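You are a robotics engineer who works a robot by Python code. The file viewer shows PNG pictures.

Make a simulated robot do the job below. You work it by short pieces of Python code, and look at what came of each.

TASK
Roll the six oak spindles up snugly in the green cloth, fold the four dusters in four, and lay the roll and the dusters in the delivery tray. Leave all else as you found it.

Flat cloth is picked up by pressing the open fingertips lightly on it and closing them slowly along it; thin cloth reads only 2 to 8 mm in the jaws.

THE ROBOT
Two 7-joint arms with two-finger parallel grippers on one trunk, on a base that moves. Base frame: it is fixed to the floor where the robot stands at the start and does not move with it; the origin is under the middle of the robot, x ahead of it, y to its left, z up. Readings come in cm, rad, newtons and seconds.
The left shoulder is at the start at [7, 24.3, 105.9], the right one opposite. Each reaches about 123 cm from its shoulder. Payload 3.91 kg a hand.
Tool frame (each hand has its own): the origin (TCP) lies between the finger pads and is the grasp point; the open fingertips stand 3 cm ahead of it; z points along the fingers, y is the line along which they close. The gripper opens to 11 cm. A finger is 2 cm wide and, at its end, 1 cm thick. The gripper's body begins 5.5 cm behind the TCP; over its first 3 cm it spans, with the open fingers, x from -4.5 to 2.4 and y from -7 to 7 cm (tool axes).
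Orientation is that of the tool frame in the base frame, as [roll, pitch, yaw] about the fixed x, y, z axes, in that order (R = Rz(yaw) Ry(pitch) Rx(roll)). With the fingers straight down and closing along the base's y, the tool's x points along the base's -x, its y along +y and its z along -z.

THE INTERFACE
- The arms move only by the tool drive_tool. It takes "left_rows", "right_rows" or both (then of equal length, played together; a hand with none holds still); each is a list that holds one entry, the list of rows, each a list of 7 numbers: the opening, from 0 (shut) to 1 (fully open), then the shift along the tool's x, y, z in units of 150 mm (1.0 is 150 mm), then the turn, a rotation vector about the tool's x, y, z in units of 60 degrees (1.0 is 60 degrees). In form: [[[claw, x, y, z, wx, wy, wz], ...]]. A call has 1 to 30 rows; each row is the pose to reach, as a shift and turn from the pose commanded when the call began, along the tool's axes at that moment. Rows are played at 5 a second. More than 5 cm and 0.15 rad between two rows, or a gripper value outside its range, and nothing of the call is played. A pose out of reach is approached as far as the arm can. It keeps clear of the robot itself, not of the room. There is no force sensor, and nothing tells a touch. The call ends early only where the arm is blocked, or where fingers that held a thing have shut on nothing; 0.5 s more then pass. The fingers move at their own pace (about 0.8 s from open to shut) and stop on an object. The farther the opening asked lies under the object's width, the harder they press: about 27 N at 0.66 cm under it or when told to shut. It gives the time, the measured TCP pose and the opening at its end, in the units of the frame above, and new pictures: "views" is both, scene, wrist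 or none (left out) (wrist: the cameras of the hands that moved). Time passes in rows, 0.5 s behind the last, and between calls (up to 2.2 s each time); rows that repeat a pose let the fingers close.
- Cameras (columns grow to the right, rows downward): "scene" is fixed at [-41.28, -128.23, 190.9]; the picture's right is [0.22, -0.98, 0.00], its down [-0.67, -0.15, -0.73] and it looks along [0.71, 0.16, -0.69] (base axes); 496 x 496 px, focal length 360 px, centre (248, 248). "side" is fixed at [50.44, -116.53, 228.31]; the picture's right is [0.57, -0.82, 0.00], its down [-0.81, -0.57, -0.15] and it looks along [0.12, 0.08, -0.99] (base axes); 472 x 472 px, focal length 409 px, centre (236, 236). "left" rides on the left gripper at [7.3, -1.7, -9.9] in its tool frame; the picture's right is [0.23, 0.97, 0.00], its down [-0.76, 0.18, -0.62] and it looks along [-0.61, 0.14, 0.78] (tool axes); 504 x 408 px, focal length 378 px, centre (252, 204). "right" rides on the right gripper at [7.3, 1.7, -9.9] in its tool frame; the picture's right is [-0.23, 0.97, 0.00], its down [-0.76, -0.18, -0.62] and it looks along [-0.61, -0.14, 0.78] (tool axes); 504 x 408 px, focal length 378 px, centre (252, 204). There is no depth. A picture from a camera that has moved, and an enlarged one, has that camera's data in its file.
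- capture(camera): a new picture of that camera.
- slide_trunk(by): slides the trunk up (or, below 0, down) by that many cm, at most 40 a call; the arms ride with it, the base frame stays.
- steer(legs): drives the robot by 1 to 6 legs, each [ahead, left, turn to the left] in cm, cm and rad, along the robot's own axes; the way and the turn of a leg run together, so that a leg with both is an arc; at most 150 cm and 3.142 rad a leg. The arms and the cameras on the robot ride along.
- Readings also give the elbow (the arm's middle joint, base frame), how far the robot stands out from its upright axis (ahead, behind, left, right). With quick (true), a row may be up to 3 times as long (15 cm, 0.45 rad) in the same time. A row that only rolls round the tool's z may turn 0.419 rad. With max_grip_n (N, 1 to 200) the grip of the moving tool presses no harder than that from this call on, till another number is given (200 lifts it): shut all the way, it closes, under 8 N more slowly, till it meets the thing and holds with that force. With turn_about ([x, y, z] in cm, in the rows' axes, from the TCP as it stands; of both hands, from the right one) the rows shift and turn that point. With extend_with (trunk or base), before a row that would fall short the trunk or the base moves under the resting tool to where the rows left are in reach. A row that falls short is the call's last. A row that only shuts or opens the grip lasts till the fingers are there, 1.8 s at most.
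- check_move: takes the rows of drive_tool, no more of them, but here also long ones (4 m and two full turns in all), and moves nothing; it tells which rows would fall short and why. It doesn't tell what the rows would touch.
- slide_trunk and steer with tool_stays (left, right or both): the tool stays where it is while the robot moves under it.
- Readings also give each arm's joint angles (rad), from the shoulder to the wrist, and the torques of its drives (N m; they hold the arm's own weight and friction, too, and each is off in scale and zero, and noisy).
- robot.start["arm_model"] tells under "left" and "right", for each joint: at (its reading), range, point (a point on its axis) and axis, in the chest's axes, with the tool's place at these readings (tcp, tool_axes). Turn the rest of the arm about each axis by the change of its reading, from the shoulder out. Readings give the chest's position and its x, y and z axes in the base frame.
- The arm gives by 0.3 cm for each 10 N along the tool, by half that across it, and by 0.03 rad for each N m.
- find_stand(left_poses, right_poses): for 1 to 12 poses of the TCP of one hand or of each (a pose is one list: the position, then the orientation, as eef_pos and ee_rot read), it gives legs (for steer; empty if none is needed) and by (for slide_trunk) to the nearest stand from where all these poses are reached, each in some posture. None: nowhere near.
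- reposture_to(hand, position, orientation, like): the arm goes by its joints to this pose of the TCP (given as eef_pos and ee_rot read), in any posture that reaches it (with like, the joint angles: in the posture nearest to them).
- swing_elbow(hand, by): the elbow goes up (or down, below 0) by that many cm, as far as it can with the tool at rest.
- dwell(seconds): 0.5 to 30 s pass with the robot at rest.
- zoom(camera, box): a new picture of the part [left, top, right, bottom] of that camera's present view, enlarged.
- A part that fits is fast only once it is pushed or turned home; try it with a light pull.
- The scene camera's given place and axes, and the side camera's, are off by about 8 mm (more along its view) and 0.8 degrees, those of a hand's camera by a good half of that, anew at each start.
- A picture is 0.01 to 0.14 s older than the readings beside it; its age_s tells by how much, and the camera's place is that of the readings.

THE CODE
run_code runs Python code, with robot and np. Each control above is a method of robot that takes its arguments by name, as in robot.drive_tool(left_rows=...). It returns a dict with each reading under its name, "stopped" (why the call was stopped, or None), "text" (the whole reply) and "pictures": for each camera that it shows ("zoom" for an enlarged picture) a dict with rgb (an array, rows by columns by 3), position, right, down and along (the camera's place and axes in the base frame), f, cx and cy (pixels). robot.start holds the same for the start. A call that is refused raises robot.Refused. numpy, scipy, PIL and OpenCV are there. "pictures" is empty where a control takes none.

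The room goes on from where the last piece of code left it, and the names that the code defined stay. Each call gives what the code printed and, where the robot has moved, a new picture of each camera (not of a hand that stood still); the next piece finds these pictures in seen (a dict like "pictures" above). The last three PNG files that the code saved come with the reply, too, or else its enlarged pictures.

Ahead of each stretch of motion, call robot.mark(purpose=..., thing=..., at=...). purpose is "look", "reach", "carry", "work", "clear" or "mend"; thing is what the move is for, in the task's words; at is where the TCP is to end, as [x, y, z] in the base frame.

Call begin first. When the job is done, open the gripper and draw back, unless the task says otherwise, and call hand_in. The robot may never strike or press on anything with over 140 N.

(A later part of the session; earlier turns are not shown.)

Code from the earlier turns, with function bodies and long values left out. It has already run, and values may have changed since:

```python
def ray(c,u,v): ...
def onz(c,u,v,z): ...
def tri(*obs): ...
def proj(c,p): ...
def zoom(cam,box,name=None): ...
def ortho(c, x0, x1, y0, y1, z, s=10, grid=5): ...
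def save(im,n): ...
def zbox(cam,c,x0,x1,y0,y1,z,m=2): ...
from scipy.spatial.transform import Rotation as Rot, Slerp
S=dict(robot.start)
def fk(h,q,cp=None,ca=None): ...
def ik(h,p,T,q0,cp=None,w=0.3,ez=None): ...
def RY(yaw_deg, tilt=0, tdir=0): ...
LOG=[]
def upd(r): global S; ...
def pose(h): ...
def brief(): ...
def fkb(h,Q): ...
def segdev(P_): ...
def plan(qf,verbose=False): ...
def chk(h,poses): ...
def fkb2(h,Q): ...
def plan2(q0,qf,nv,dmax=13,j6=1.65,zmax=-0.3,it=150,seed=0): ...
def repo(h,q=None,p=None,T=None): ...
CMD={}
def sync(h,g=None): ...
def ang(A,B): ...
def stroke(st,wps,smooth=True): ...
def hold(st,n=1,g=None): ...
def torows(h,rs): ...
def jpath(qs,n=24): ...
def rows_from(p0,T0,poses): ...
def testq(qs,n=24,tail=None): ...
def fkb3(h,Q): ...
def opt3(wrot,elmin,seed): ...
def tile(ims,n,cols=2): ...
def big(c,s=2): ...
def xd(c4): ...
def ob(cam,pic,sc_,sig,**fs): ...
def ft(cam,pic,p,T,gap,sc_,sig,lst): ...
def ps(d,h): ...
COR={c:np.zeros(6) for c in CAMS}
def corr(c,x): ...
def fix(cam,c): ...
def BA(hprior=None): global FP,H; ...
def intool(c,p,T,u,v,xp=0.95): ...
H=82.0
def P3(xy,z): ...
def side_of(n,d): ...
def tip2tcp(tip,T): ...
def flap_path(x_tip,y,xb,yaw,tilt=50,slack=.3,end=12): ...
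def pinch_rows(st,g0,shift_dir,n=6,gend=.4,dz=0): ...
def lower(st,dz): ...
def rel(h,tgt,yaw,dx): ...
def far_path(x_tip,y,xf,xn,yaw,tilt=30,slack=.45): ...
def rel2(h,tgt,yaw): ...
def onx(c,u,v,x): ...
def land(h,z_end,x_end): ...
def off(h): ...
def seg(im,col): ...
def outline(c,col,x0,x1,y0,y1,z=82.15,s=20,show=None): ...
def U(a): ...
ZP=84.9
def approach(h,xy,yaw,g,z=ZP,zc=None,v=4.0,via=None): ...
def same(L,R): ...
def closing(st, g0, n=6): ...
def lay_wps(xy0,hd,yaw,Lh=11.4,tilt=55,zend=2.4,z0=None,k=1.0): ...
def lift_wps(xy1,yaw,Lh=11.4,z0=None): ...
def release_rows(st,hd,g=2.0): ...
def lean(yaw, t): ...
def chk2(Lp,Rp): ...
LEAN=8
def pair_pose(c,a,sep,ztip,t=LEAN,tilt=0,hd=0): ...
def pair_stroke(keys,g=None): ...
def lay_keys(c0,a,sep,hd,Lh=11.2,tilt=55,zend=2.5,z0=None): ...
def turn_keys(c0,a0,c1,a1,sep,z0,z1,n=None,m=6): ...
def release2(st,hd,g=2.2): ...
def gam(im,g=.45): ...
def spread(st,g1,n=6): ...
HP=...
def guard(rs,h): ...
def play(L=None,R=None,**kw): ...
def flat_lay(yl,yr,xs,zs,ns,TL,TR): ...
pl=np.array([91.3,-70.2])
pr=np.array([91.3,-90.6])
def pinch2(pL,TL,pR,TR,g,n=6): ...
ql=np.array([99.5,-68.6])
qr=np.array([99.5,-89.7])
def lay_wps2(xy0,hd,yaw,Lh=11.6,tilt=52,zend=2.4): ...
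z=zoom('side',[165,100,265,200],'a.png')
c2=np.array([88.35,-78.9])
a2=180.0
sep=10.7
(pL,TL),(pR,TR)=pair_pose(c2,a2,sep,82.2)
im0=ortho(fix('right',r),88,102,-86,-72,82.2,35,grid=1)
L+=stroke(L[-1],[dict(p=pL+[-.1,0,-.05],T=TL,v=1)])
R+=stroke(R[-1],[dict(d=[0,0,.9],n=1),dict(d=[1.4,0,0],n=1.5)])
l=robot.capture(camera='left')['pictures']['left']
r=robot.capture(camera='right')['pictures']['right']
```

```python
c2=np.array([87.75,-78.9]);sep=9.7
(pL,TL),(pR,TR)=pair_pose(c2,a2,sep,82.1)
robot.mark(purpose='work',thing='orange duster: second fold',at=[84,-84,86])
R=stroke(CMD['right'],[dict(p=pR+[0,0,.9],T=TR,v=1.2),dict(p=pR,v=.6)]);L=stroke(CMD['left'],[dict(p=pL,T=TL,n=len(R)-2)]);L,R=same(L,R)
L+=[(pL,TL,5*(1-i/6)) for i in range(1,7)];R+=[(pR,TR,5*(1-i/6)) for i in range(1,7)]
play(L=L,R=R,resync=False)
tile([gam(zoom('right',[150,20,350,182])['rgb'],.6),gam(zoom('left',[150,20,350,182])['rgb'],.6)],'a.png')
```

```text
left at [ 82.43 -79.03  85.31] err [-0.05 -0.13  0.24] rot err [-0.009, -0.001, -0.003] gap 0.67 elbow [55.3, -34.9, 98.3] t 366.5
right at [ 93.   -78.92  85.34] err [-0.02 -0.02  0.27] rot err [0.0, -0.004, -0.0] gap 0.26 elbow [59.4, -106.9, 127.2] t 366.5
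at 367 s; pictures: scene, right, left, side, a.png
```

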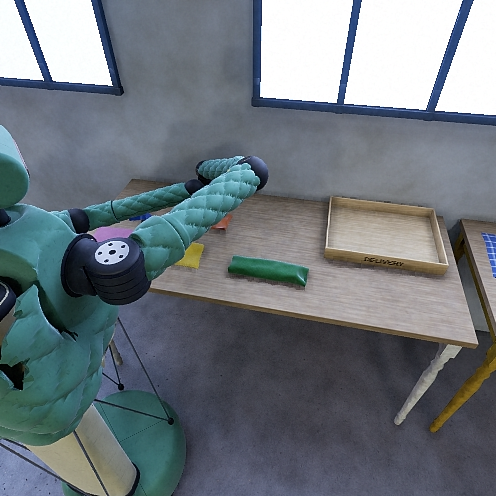

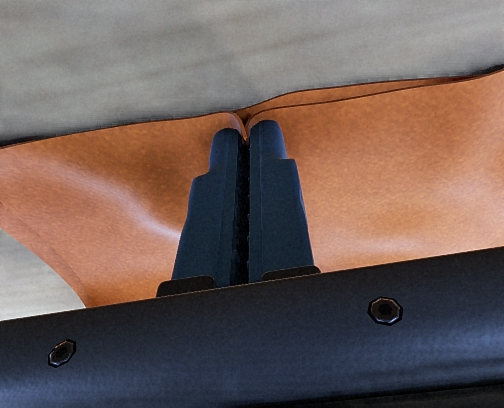

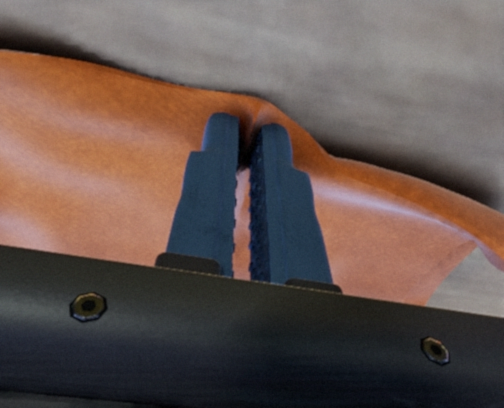

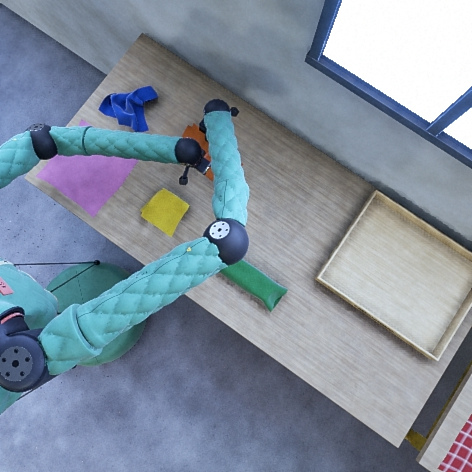

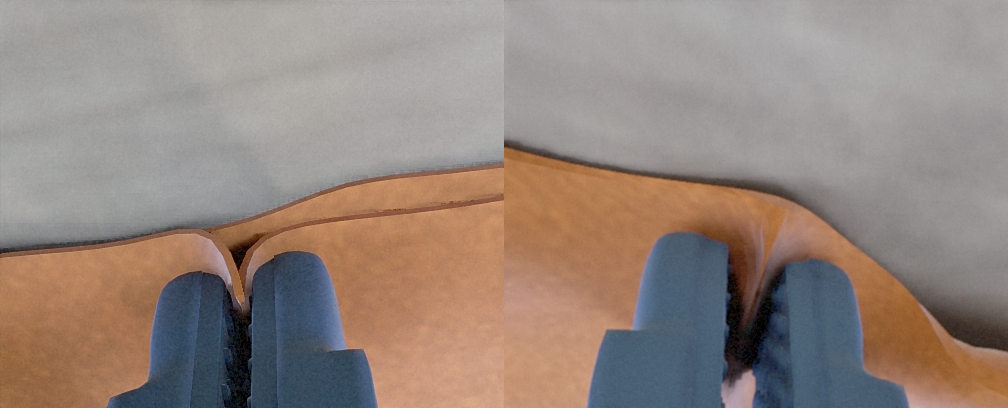

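```python
robot.mark(purpose='mend',thing='orange duster: pinch again so that both layers come',at=[94,-78.9,85])
l0=(CMD['left'][0]+[0,0,.06],CMD['left'][1],0);r0=(CMD['right'][0]+[0,0,.06],CMD['right'][1],0)
L=[(l0[0],l0[1],.5+4.6*i/4) for i in range(1,5)];R=[(r0[0],r0[1],.5+4.6*i/4) for i in range(1,5)]
TR=lean(0,15)
L+=stroke(L[-1],[dict(d=[0,0,1.2],n=1.2),dict(d=[-.7,0,.2],n=1.5)]);R+=stroke(R[-1],[dict(d=[0,0,1.2],n=1.2),dict(p=tip2tcp([93.3,-78.9,83.7],TR),T=TR,n=1.5)])
play(L=L,R=R)
l=robot.capture(camera='left')['pictures']['left'];r=robot.capture(camera='right')['pictures']['right']
tile([ortho(fix('left',l),76,90,-86,-72,82.3,35,grid=1),ortho(fix('right',r),88,102,-86,-72,82.2,35,grid=1)],'a.png')
```

```text
left at [ 81.71 -78.88  86.48] err [-0.07  0.02 -0.05] rot err [-0.006, -0.007, 0.006] gap 5.08 elbow [55.4, -34.5, 98.3] t 370.1
right at [ 94.06 -78.9   86.68] err [-0.02  0.    0.08] rot err [-0.002, -0.004, 0.0] gap 5.13 elbow [60.3, -105.0, 126.6] t 370.1
at 370 s; pictures: scene, right, left, side, a.png
```

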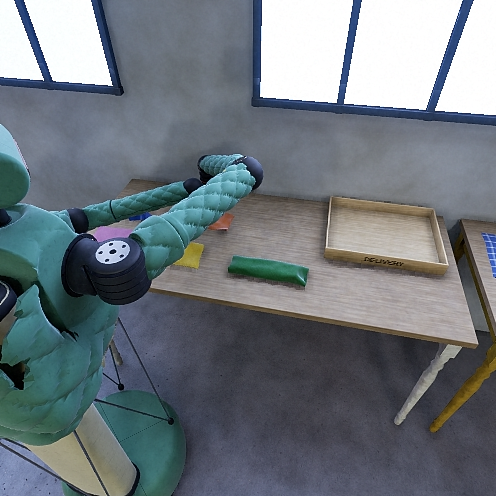

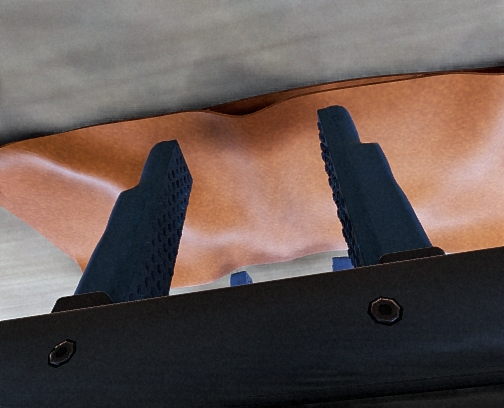

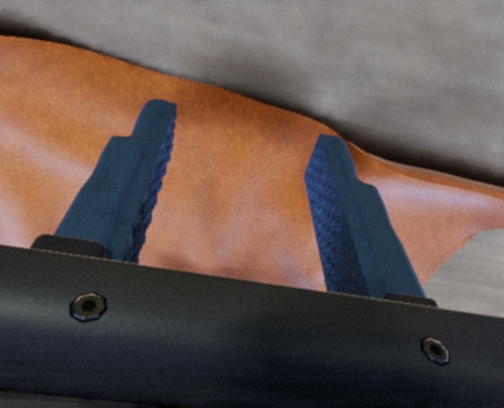

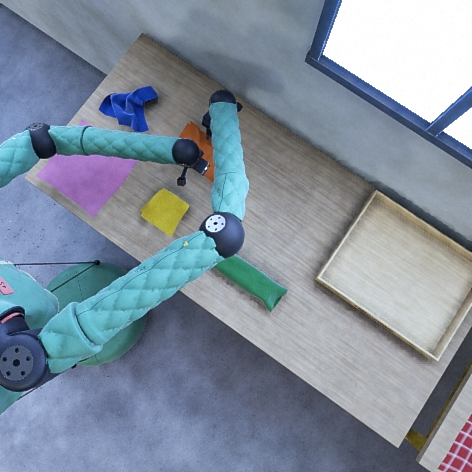

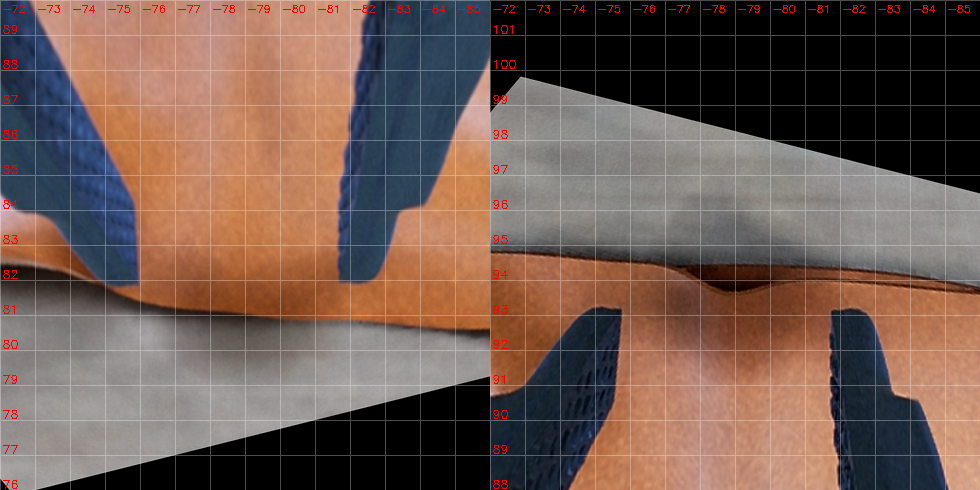

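```python
TL=lean(180,8);TR=lean(0,15)
pL=tip2tcp([82.3,-78.9,82.1],TL);pR=tip2tcp([93.33,-78.9,82.1],TR)
L=stroke(CMD['left'],[dict(p=pL,T=TL,v=.7)]);R=stroke(CMD['right'],[dict(p=pR,T=TR,v=.7)]);L,R=same(L,R)
L+=pinch_rows(L[-1],5.1,[0,1,0],n=8,gend=.3)[:-1];R+=pinch_rows(R[-1],5.1,[0,1,0],n=8,gend=.3)[:-1]
play(L=L,R=R,resync=False)
tile([gam(zoom('right',[150,20,350,182])['rgb'],.6),gam(zoom('left',[150,20,350,182])['rgb'],.6)],'a.png')
```

```text
left at [ 81.92 -76.54  85.27] err [ 0.04 -0.04  0.2 ] rot err [-0.002, -0.001, -0.007] gap 0.55 elbow [55.0, -32.5, 98.0] t 373.0
right at [ 94.15 -76.59  85.3 ] err [ 0.04 -0.09  0.3 ] rot err [0.005, -0.004, -0.003] gap 0.55 elbow [60.9, -103.1, 125.5] t 373.0
at 373 s; pictures: scene, right, left, side, a.png
```

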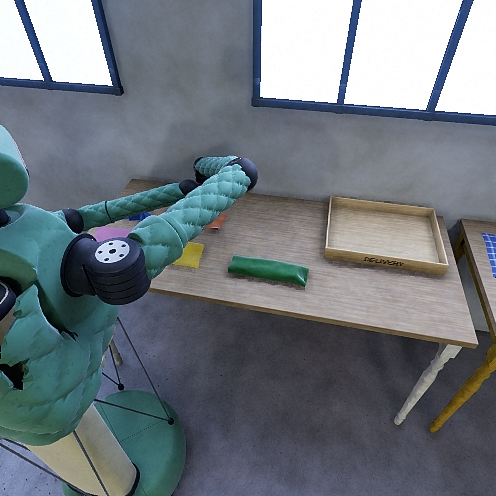

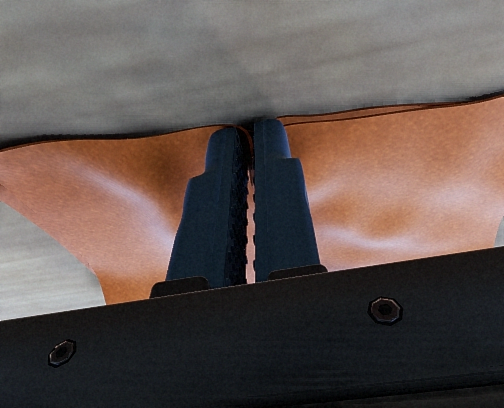

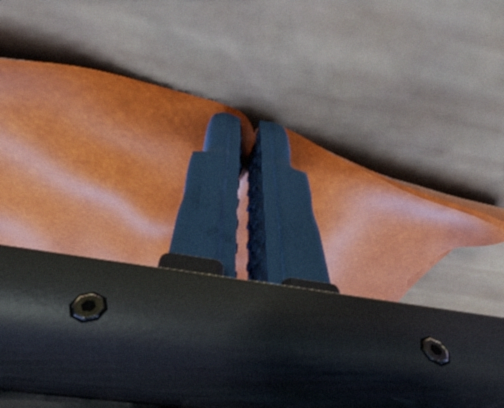

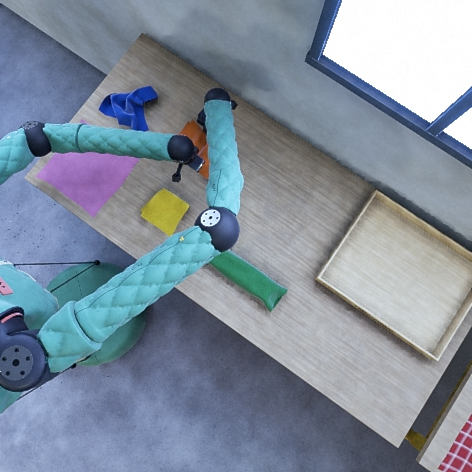

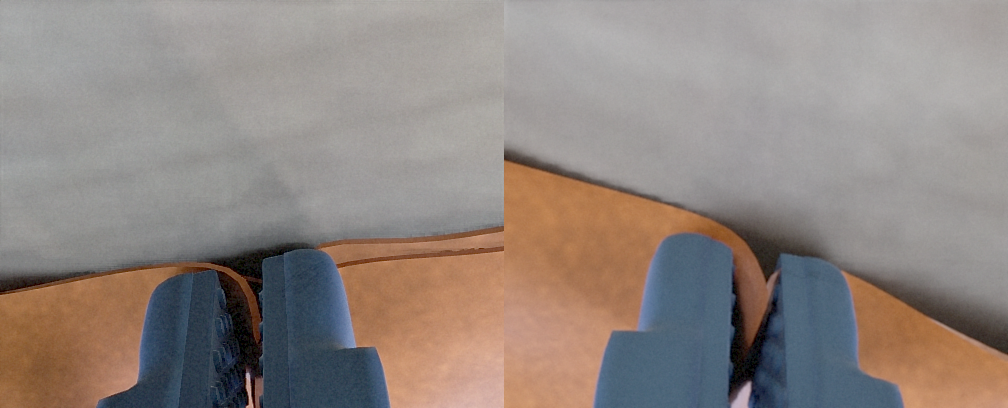

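```python
W=[dict(d=[0,0,2.7],v=1.2)]
play(L=stroke(CMD['left'],W),R=stroke(CMD['right'],W),resync=False)
tile([gam(zoom('right',[150,20,350,182])['rgb'],.45),gam(zoom('left',[150,20,350,182])['rgb'],.45)],'a.png')
zoom('side',[160,105,260,205],'c.png')
```

```text
left at [ 81.9  -76.53  87.84] err [ 0.02 -0.03  0.07] rot err [0.002, -0.0, -0.008] gap 0.52 elbow [55.6, -32.5, 98.7] t 374.7
right at [ 94.12 -76.49  87.69] err [ 0.01  0.01 -0.01] rot err [-0.0, 0.001, -0.004] gap 0.26 elbow [60.8, -103.6, 127.1] t 374.7
at 375 s; pictures: scene, right, left, side, a.png, c.png
```

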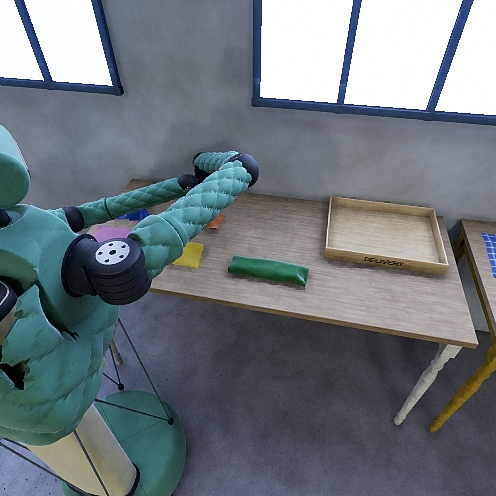

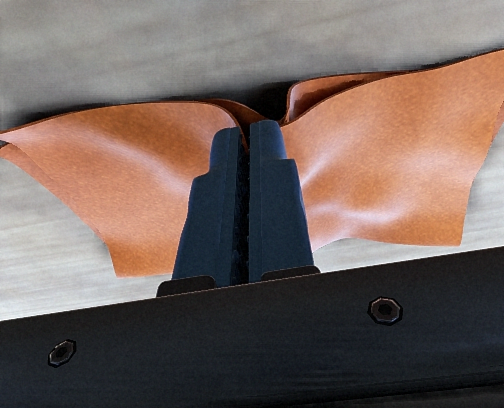

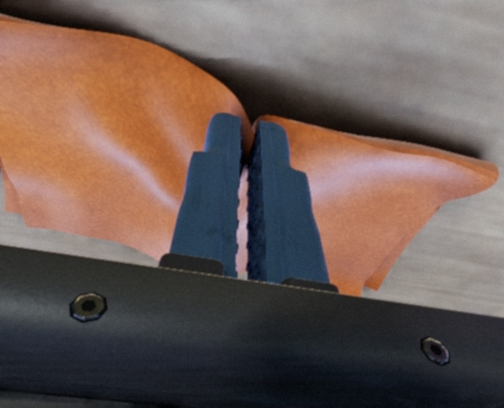

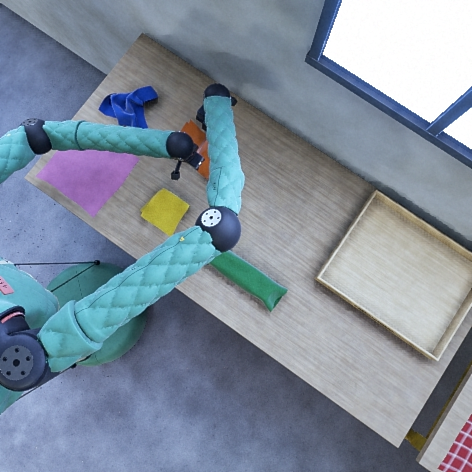

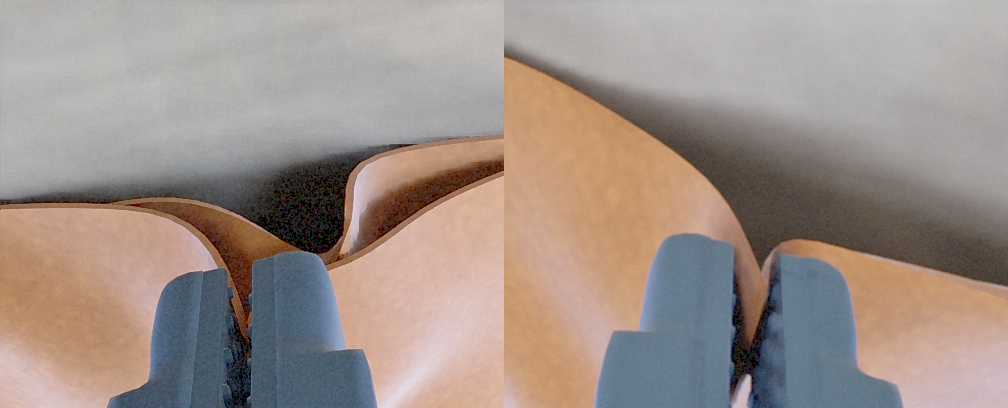

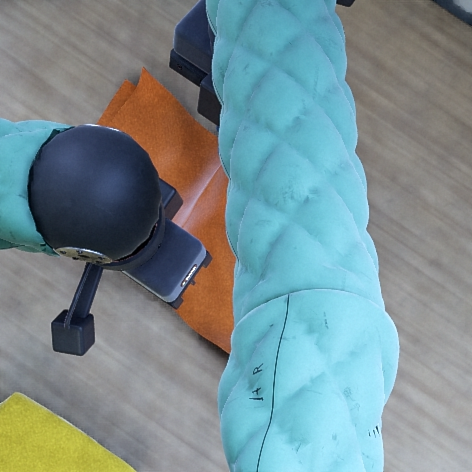

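```python
TR=lean(0,10)
R=stroke(CMD['right'],[dict(d=[0,-.2,0],g=4,n=2),dict(p=tip2tcp([92.7,-77.1,83.9],TR),T=TR,g=6.8,n=2),dict(p=tip2tcp([92.7,-77.1,82.85],TR),n=2)],smooth=False)
p=R[-1][0];R+=hold(R[-1],1)+[(p+[0,.09*i,0],TR,6.8*(1-i/6)) for i in range(1,7)]
play(R=R,resync=False)
tile([gam(zoom('right',[150,20,350,182])['rgb'],.45),gam(zoom('left',[150,20,350,182])['rgb'],.6)],'a.png')
```

```text
right at [ 93.17 -76.59  85.76] err [-0.05 -0.03 -0.04] rot err [-0.002, 0.003, -0.002] gap 1.3 elbow [60.3, -105.0, 127.1] t 384.7
at 385 s; pictures: scene, right, side, a.png
```

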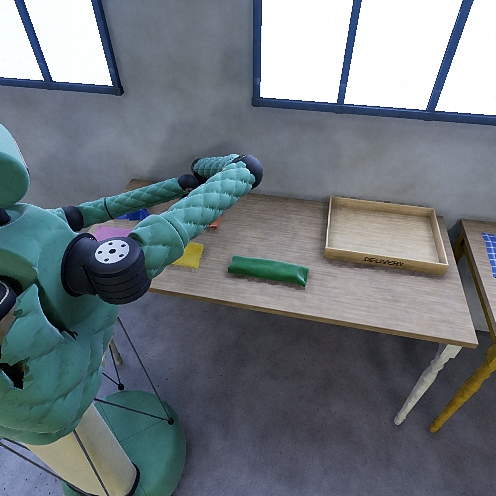

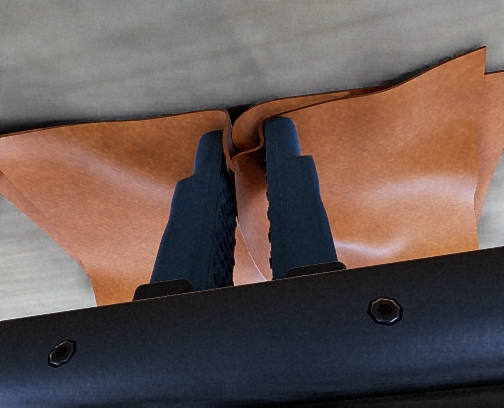

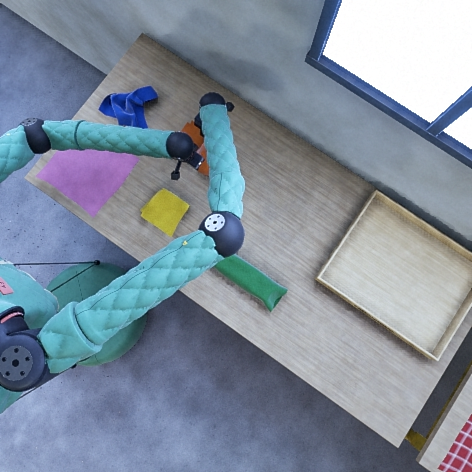

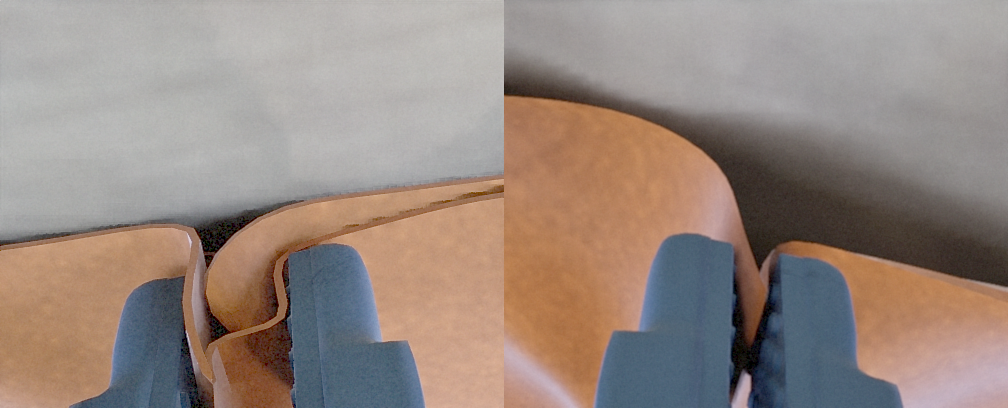

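```python
print(HP, LEAN)
print(S.keys())
brief()
print(CMD)
a=robot.capture(camera='left')['pictures']['left'];b=robot.capture(camera='right')['pictures']['right']
tile([a['rgb'],b['rgb']],'h.png')
zoom('side',[150,40,350,240],'s.png')
zoom('scene',[80,110,260,290],'c.png');
```

```text
[[ -4.5  -7.   -5.5]
 [ -4.5  -7.   -8.5]
 [ -4.5   7.   -5.5]
 [ -4.5   7.   -8.5]
 [  2.4  -7.   -5.5]
 [  2.4  -7.   -8.5]
 [  2.4   7.   -5.5]
 [  2.4   7.   -8.5]
 [  9.5  -3.7  -8. ]
 [  9.5  -3.7 -13. ]
 [  9.5   3.7  -8. ]
 [  9.5   3.7 -13. ]
 [ -5.   -5.  -19. ]
 [ -5.    5.  -19. ]
 [  5.   -5.  -19. ]
 [  5.    5.  -19. ]
 [  0.    0.  -24. ]] 8
dict_keys(['stopped', 'text', 'time_s', 'left_eef_pos', 'left_ee_rot', 'left_finger_gap', 'left_joint angles', 'left_joint torques', 'left_elbow', 'right_eef_pos', 'right_ee_rot', 'right_finger_gap', 'right_joint angles', 'right_joint torques', 'right_elbow', 'trunk travel left (down, up)', 'robot x, y, heading', 'stands out', 'chest position', 'chest axes', 'pictures', 'arm_model', "left joints allow a turn about the tool's z of", "right joints allow a turn about the tool's z of", 'stopped in row 17 (right hand)'])
t 384.7 stopped None base [2.29, -60.68, 0.008]
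  left [81.9, -76.53, 87.81] [3.14, 0.141, 3.133] gap 0.52 elbow [55.6, -32.4, 99.0] q [0.997, 0.129, -1.173, 1.484, 0.822, -1.721, 1.127]
  right [93.17, -76.59, 85.76] [3.14, 0.178, -0.002] gap 1.3 elbow [60.3, -105.0, 127.1] q [1.606, 0.45, -2.08, 1.258, 1.887, -1.237, -2.421]
{'left': (array([ 81.88, -76.5 ,  87.77]), array([[-0.99,  0.  ,  0.14],
       [ 0.  ,  1.  ,  0.  ],
       [-0.14,  0.  , -0.99]]), 0.0), 'right': (array([ 93.22, -76.56,  85.8 ]), array([[ 0.98,  0.  , -0.17],
       [ 0.  , -1.  , -0.  ],
       [-0.17,  0.  , -0.98]]), 0.0)}
at 385 s; pictures: h.png, s.png, c.png
```

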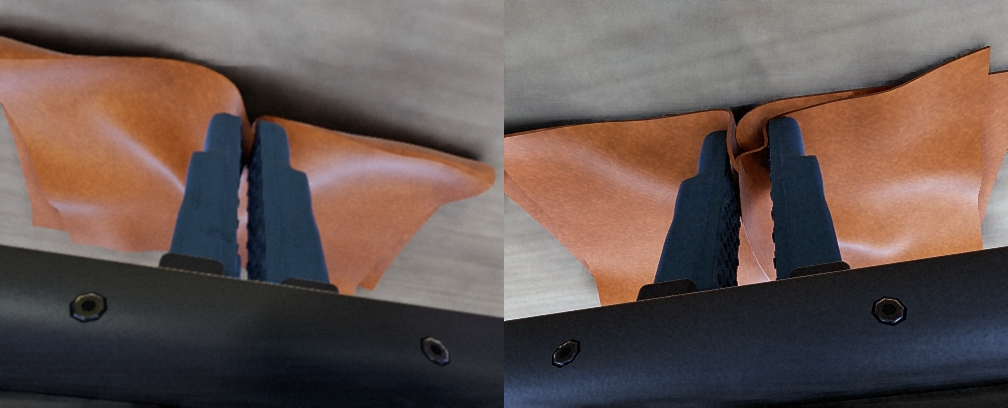

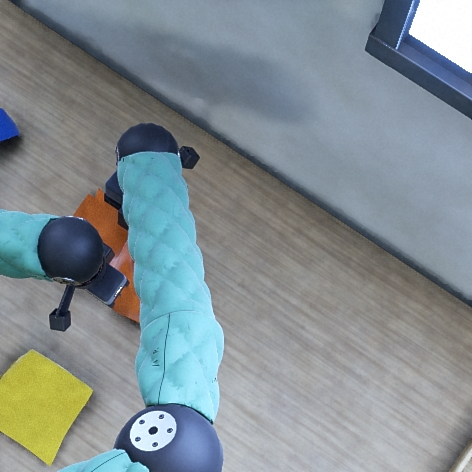

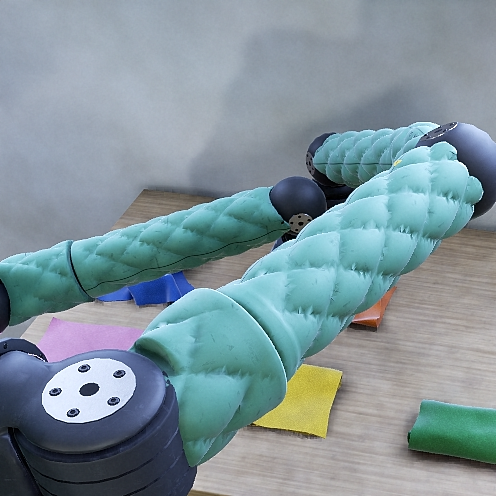

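```python
z1=zoom('right',[160,70,330,240]);z2=zoom('left',[165,70,335,240])
tile([gam(z1['rgb'],.7),gam(z2['rgb'],.7)],'h.png')
print(S['text'])
print(LOG[-2]['text'])
```

```text
time_s: 384.7
left_eef_pos: [81.9, -76.53, 87.81]
left_ee_rot: [3.14, 0.141, 3.133]
left_finger_gap: 0.52
left_joint angles: [0.997, 0.129, -1.173, 1.484, 0.822, -1.721, 1.127]
left_joint torques: [59.47, -6.25, 14.5, 11.38, -0.21, -0.35, -0.44]
left_elbow: [55.6, -32.4, 99.0]
right_eef_pos: [93.17, -76.59, 85.76]
right_ee_rot: [3.14, 0.178, -0.002]
right_finger_gap: 1.3
right_joint angles: [1.606, 0.45, -2.08, 1.258, 1.887, -1.237, -2.421]
right_joint torques: [53.77, -0.6, 17.24, -4.94, 0.19, -0.3, 0.0]
right_elbow: [60.3, -105.0, 127.1]
right joints allow a turn about the tool's z of: [5.585, -0.524]
trunk travel left (down, up): [-71.7, 22.3]
robot x, y, heading: [2.29, -60.68, 0.008]
stands out: [102.0, 27.0, 36.0, 55.0]
chest position: [4.15, -60.97, 127.11]
chest axes: [[0.9999, 0.0104, -0.0117], [-0.0104, 0.9999, 0.002], [0.0117, -0.0019, 0.9999]]
Traceback (most recent call last):
  File "code100", line 4, in <module>
    print(LOG[-2]['text'])
          ~~~~~~~^^^^^^^^
KeyError: 'text'
at 385 s; pictures: h.png
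```

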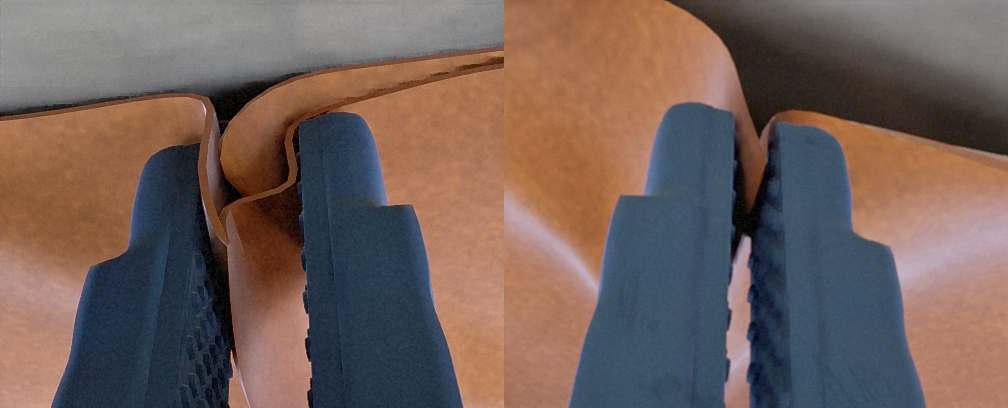

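```python
robot.mark(purpose='work',thing='orange duster',at=[81.9,-76.5,97.3])
L=stroke(CMD['left'],[dict(d=[0,0,2],v=1.2),dict(d=[0,0,7.5],v=2.2)])
R=stroke(CMD['right'],[dict(d=[0,0,2],v=1.2),dict(d=[0,0,7.5],v=2.2)])
play(L=L,R=R,resync=False)
```

```text
left at [ 81.98 -76.62  97.33] err [ 0.1  -0.12  0.06] rot err [0.002, -0.001, -0.008] gap 0.52 elbow [57.7, -32.9, 102.8] t 386.8
right at [ 93.22 -76.52  95.25] err [-0.    0.04 -0.05] rot err [-0.002, 0.003, -0.002] gap 1.3 elbow [59.3, -106.6, 132.3] t 386.8
at 387 s; pictures: scene, right, left, side
```

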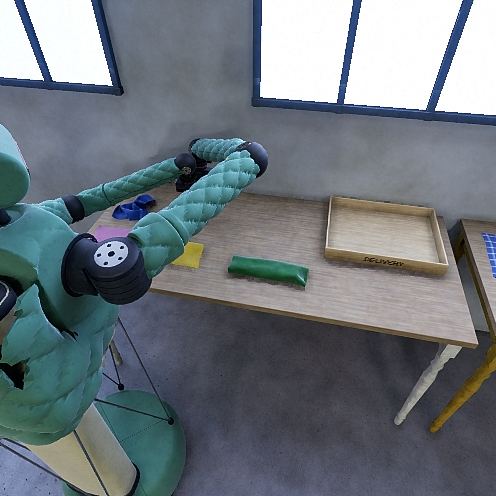

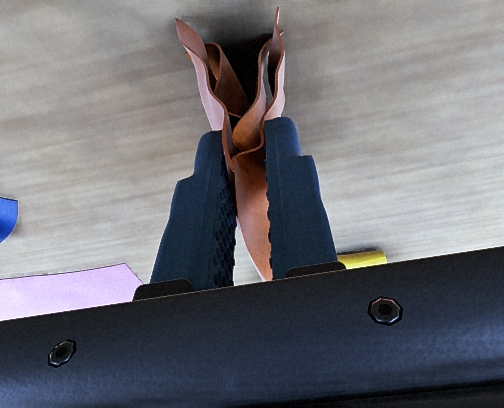

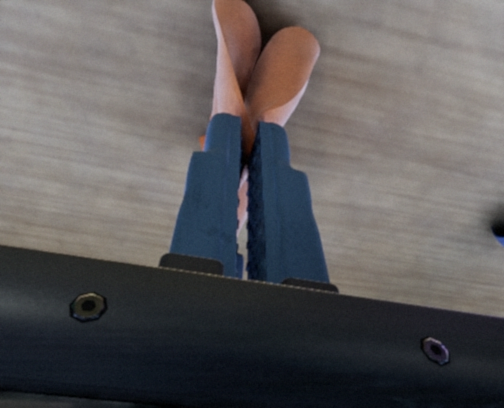

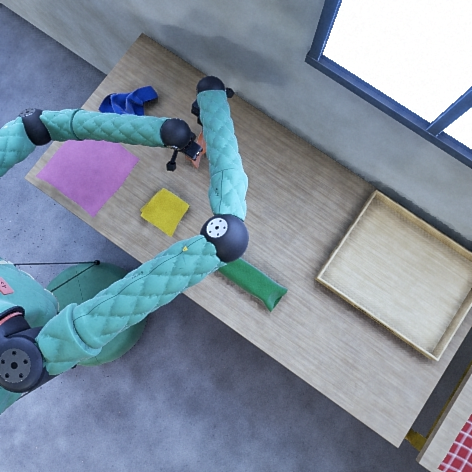

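```python
z1=zoom('right',[130,0,350,200]);z2=zoom('left',[140,0,360,200]);z3=zoom('side',[150,100,250,200]);z4=zoom('scene',[150,130,250,230])
tile([gam(z1['rgb'],.7),gam(z2['rgb'],.7),gam(z3['rgb'],.7),gam(z4['rgb'],.7)],'h.png')
print(COR.keys())
for h in('left','right'):
    p,T=pose(h);print(h,'tip',p+3*T[:,2])
```

```text
dict_keys(['side', 'scene', 'left', 'right'])
left tip [ 82.4  -76.62  94.36]
right tip [ 92.69 -76.52  92.3 ]
at 387 s; pictures: h.png
```

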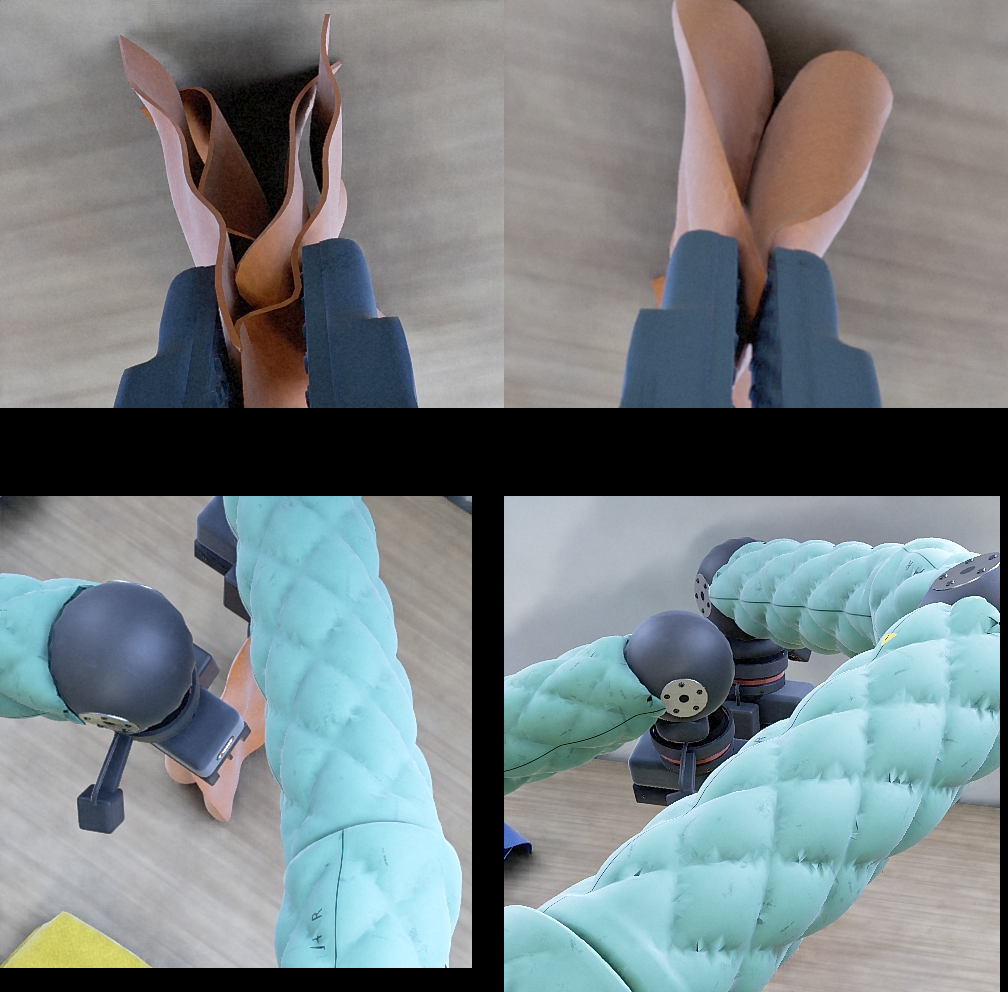

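```python
def Rz_(a): return Rot.from_euler('z',np.radians(a)).as_matrix()
def rigid(ref,keys,hands=('left','right')):
    """ref: (xyz of the reference point now); keys: (xyz, dyaw, tilt, hd, n) rigid motion of the hands about it"""
    out=[]
    for h in hands:
        p0,T0,g=CMD[h];W=[]
        for xyz,dy,tl,hd,n in keys:
            M=Rot.from_rotvec(np.r_[U(hd+90),0]*np.radians(tl)).as_matrix()@Rz_(dy)
            W.append(dict(p=np.array(xyz,float)+M@(p0-np.array(ref)),T=M@T0,n=n))
        out.append(stroke(CMD[h],W))
    return out
def tip(h): return CMD[h][0]+3*CMD[h][1][:,2]
def test(L=None,R=None):
    for h,r in(('left',L),('right',R)):
        if r:
            guard(r,h)
            st=[CMD[h]]+list(r);print(h,len(r),'rows; max step',round(max(np.linalg.norm(a[0]-b[0]) for a,b in zip(st,st[1:])),2),round(max(ang(a[1],b[1]) for a,b in zip(st,st[1:])),3))
    n=len(L or R);idx=np.unique(np.round(np.linspace(0,n-1,min(n,30))).astype(int))
    args={h+'_rows':[rows_from(*pose(h),[(r[i][0],r[i][1],min(1,r[i][2]/11)) for i in idx])] for h,r in(('left',L),('right',R)) if r}
    try: print(robot.check_move(**args)['text'])
    except robot.Refused as ex: print('REF',ex)
ref=(tip('left')+tip('right'))/2;ref[2]=tip('left')[2];print(ref)
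c1=np.array([101.5,-77.0])
keys=[]
for i in range(1,7):
    f=i/6;xy=ref[:2]+(c1-ref[:2])*f**1.5
    keys.append((P3(xy,ref[2]+1.2*np.sin(np.pi*min(f*1.0,.8))),-90*f,0,0,2.1))
Lh=11.2;zend=3.2
for s,z,f,n in((2,Lh-.3,.08,1.8),(7,Lh-2.2,.28,2.6),(11,Lh*.58,.55,2.4),(14.5,zend+1.3,.85,2.4),(17,zend,1,2)):
    keys.append((P3(c1+s*U(180),H+z),-90,55*f,180,n))
L,R=rigid(ref,keys)
test(L,R)
print(L[-1][0],R[-1][0])
```

```text
[ 87.5  -76.53  94.3 ]
left 26 rows; max step 2.25 0.124
Traceback (most recent call last):
  File "code103", line 32, in <module>
    test(L,R)
    ~~~~^^^^^
  File "code103", line 16, in test
    guard(r,h)
    ~~~~~^^^^^
  File "code85", line 7, in guard
    if w[:,2].min()<83 or f[:,2].min()<81.55: raise RuntimeError(f'{h} row {i}: table {w[:,2].min():.1f} {f[:,2].min():.1f}')
                                              ^^^^^^^^^^^^^^^^^^^^^^^^^^^^^^^^^^^^^^^^^^^^^^^^^^^^^^^^^^^^^^^^^^^^^^^^^^^^^^^
RuntimeError: right row 25: table 82.9 83.2
at 387 s; pictures: none, as the robot has not moved
```

```python
keys=keys[:6]
for s,z,f,n in((2,Lh-.3,.08,1.8),(7,Lh-2.2,.28,2.6),(11,Lh*.58,.55,2.4),(14.5,zend+1.3,.85,2.4),(17,zend,1,2)):
    keys.append((P3(c1+s*U(180),H+z),-90,51*f,180,n))
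L,R=rigid(ref,keys)
test(L,R)
print(L[-1][0],R[-1][0])
```

```text
left 26 rows; max step 2.23 0.124
right 26 rows; max step 2.09 0.124
every row is in reach
[ 82.21 -71.38  87.09] [ 83.7  -82.72  85.81]
at 387 s; pictures: scene, side
```

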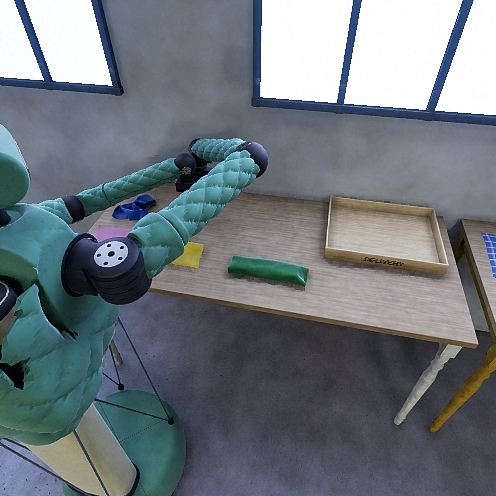

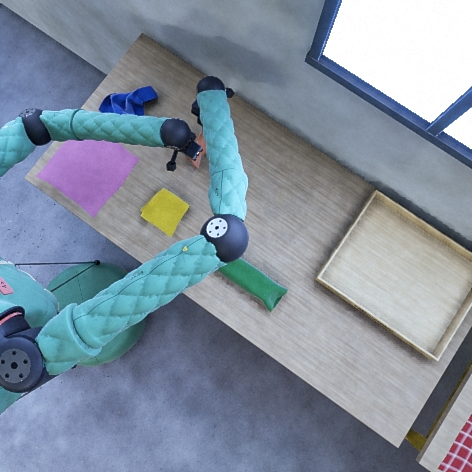

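```python
robot.mark(purpose='work',thing='orange duster',at=[82.2,-71.4,87.1])
upd(robot.swing_elbow(hand='left',by=16));brief()
nomL=CMD['left'];sync('left');print(CMD['left'][0]-nomL[0])
L,R=rigid(ref,keys)
play(L=L,R=R,resync=False)
```

```text
t 388.9 stopped None base [2.29, -60.68, 0.008]
  left [82.01, -76.6, 97.29] [3.138, 0.134, 3.135] gap 0.52 elbow [62.6, -28.9, 119.7] q [1.431, 0.197, -1.58, 1.532, 1.293, -1.494, 1.33]
  right [93.22, -76.53, 95.27] [3.14, 0.178, -0.002] gap 1.3 elbow [59.3, -106.6, 132.4] q [1.71, 0.483, -2.053, 1.326, 1.922, -1.325, -2.396]
[ 0.13 -0.1   0.02]
left at [ 82.12 -71.49  87.09] err [-0.01  0.02  0.06] rot err [-0.0, -0.003, -0.001] gap 0.35 elbow [59.8, -21.2, 114.1] t 395.0
right at [ 83.65 -82.7   85.83] err [-0.05  0.02  0.02] rot err [0.004, -0.002, 0.001] gap 1.19 elbow [46.3, -124.6, 121.4] t 395.0
at 395 s; pictures: scene, right, left, side
```

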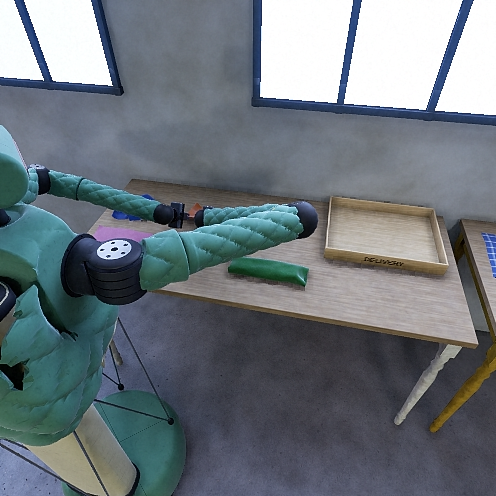

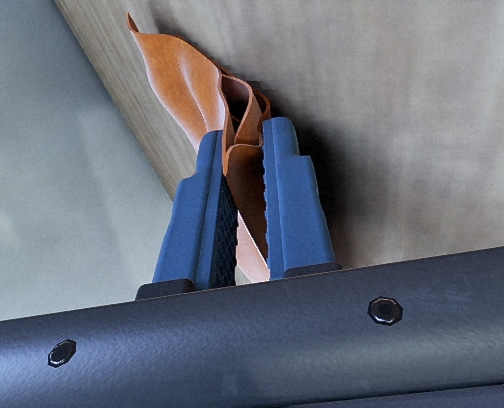

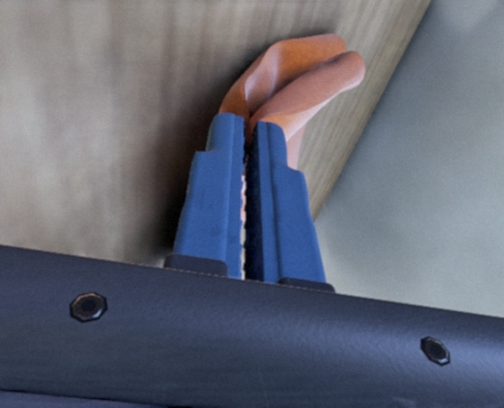

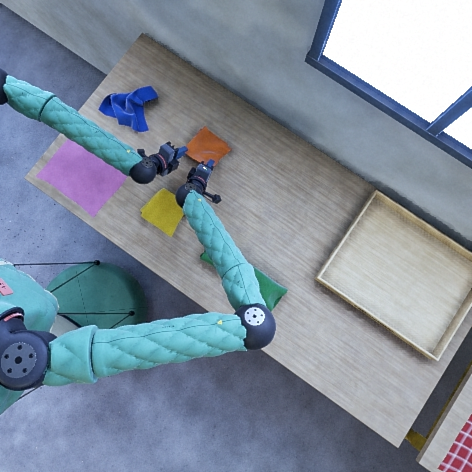

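```python
z3=fix('side',zoom('side',[160,105,250,195]));z1=zoom('right',[110,0,350,200]);z2=zoom('left',[170,0,410,200])
tile([gam(z1['rgb'],.7),gam(z2['rgb'],.7),ortho(z3,76,104,-91,-63,82.6,17)],'h.png')
zp=fix('side',zoom('side',[30,75,175,220]))
save(ortho(zp,42,106,-68,-24,82.3,13),'o.png')
pk=outline(zp,'pink',42,78,-64,-26)
```

```text
pink centre [ 54.78 -45.76] area 493.9 rect 27.9 19.5 ang 0.0 corners FL,FR,NR,NL [ 63.27 -32.67] [ 64.33 -59.38] [ 45.02 -58.58] [ 45.02 -31.68]
at 395 s; pictures: h.png, o.png
```

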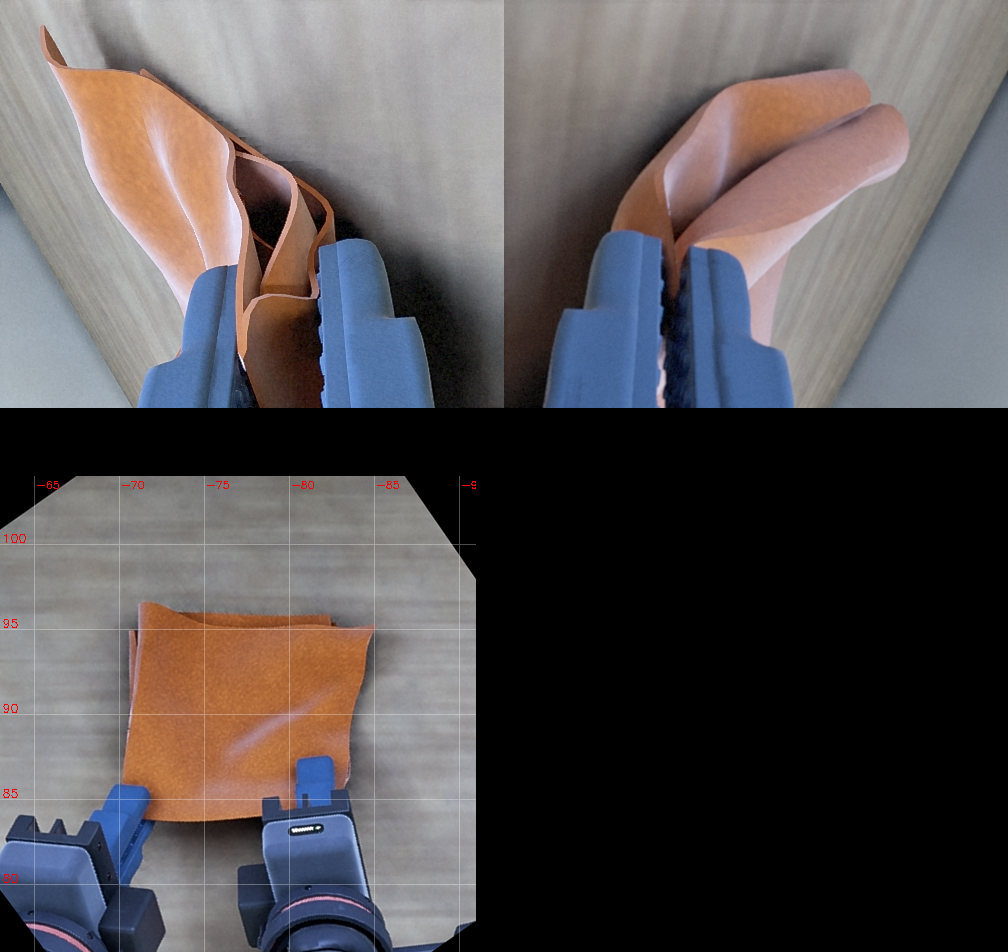

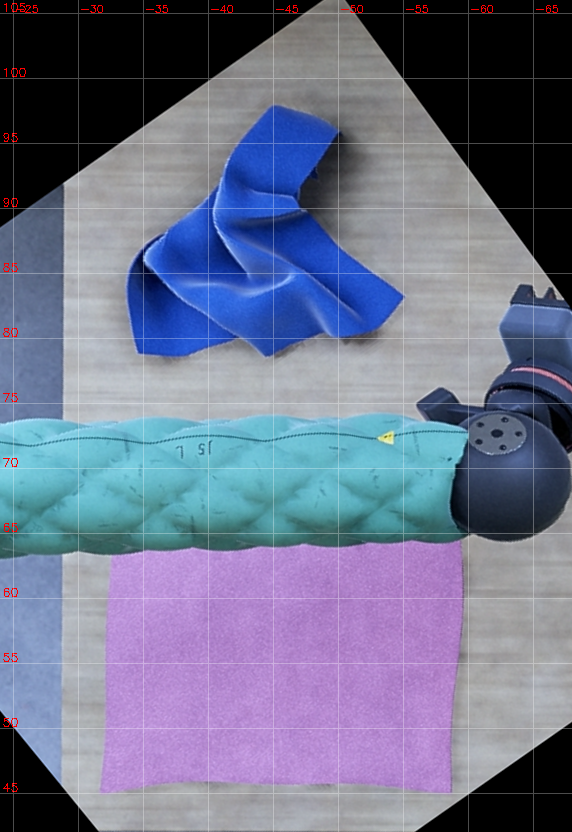

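```python
robot.mark(purpose='clear',thing='orange duster',at=[77,-71.5,89])
u=np.array([-1,0,0.])
aL=stroke(CMD['left'],[dict(d=.9*u,g=2.2,n=3)],smooth=False)
aR=stroke(CMD['right'],[dict(d=.9*u+[0,0,.35],g=3.0,n=3)],smooth=False)
L=aL+stroke(aL[-1],[dict(d=3.2*u+[0,0,.7],n=2.6),dict(d=1.5*u+[0,0,3],n=2)])
R=aR+stroke(aR[-1],[dict(d=4.0*u+[0,0,1.6],n=2.6),dict(d=1.2*u+[0,0,3.3],n=2)])
test(L,R)
play(L=L,R=R,resync=False)
robot.mark(purpose='reach',thing='pink duster',at=[58.2,-35,87.5])
L=stroke(CMD['left'],[dict(p=[66,-50,94],T=RY(90,22,180),g=4.5,n=6.5),dict(p=[58.2,-35.0,89],T=RY(90),n=5),dict(p=[58.2,-35.0,87.3],n=1.5)])
R=stroke(CMD['right'],[dict(p=[66,-68,94],T=RY(-90,22,180),g=4.5,n=6.5),dict(p=[58.2,-56.9,89],T=RY(-90),n=5),dict(p=[58.2,-56.9,87.3],n=1.5)])
test(L,R)
play(L=L,R=R)
```

```text
left 10 rows; max step 1.39 0.0
right 10 rows; max step 1.51 0.0
every row is in reach
left at [ 76.48 -71.51  90.76] err [-0.05  0.    0.03] rot err [0.0, 0.001, -0.001] gap 2.2 elbow [59.7, -20.1, 115.19] t 397.5
right at [ 77.57 -82.71  91.1 ] err [-0.03  0.01  0.04] rot err [-0.002, 0.002, 0.002] gap 2.99 elbow [43.0, -127.7, 123.3] t 397.5
left 15 rows; max step 3.72 0.081
right 15 rows; max step 2.92 0.082
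every row is in reach
left at [ 58.14 -35.05  87.26] err [-0.06 -0.05 -0.04] rot err [-0.0, -0.007, -0.002] gap 4.61 elbow [38.6, 8.9, 121.4] t 401.6
right at [ 58.19 -56.92  87.29] err [-0.01 -0.02 -0.01] rot err [-0.002, 0.004, -0.002] gap 4.47 elbow [60.2, -104.7, 122.3] t 401.6
at 402 s; pictures: scene, right, left, side
```

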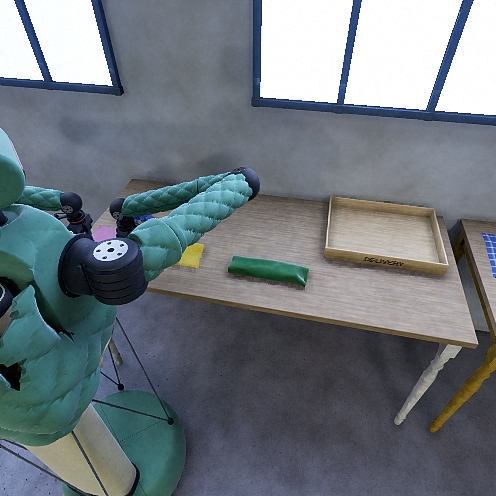

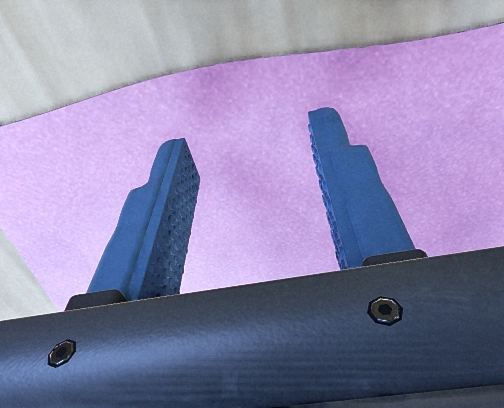

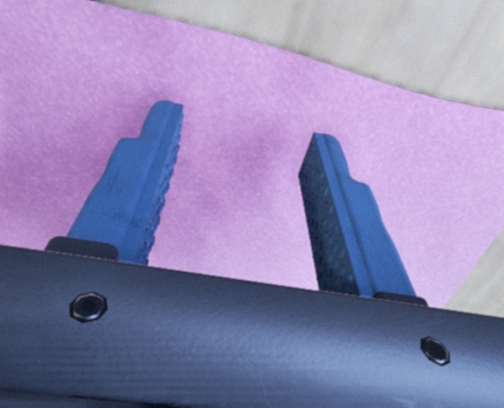

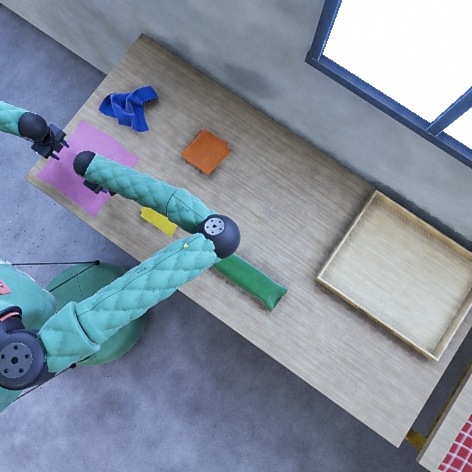

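```python
cl=fix('left',seen['left']);cr=fix('right',seen['right'])
zp=fix('side',zoom('side',[25,100,150,225]));zo=fix('side',zoom('side',[165,110,245,190]))
tile([ortho(cl,42,76,-46,-26,82.15,16),ortho(cr,42,76,-66,-46,82.15,16),ortho(zp,42,76,-63,-28,82.15,16),ortho(zo,76,104,-91,-63,82.6,19)],'o.png',cols=2)
```

```text
at 402 s; pictures: o.png
```

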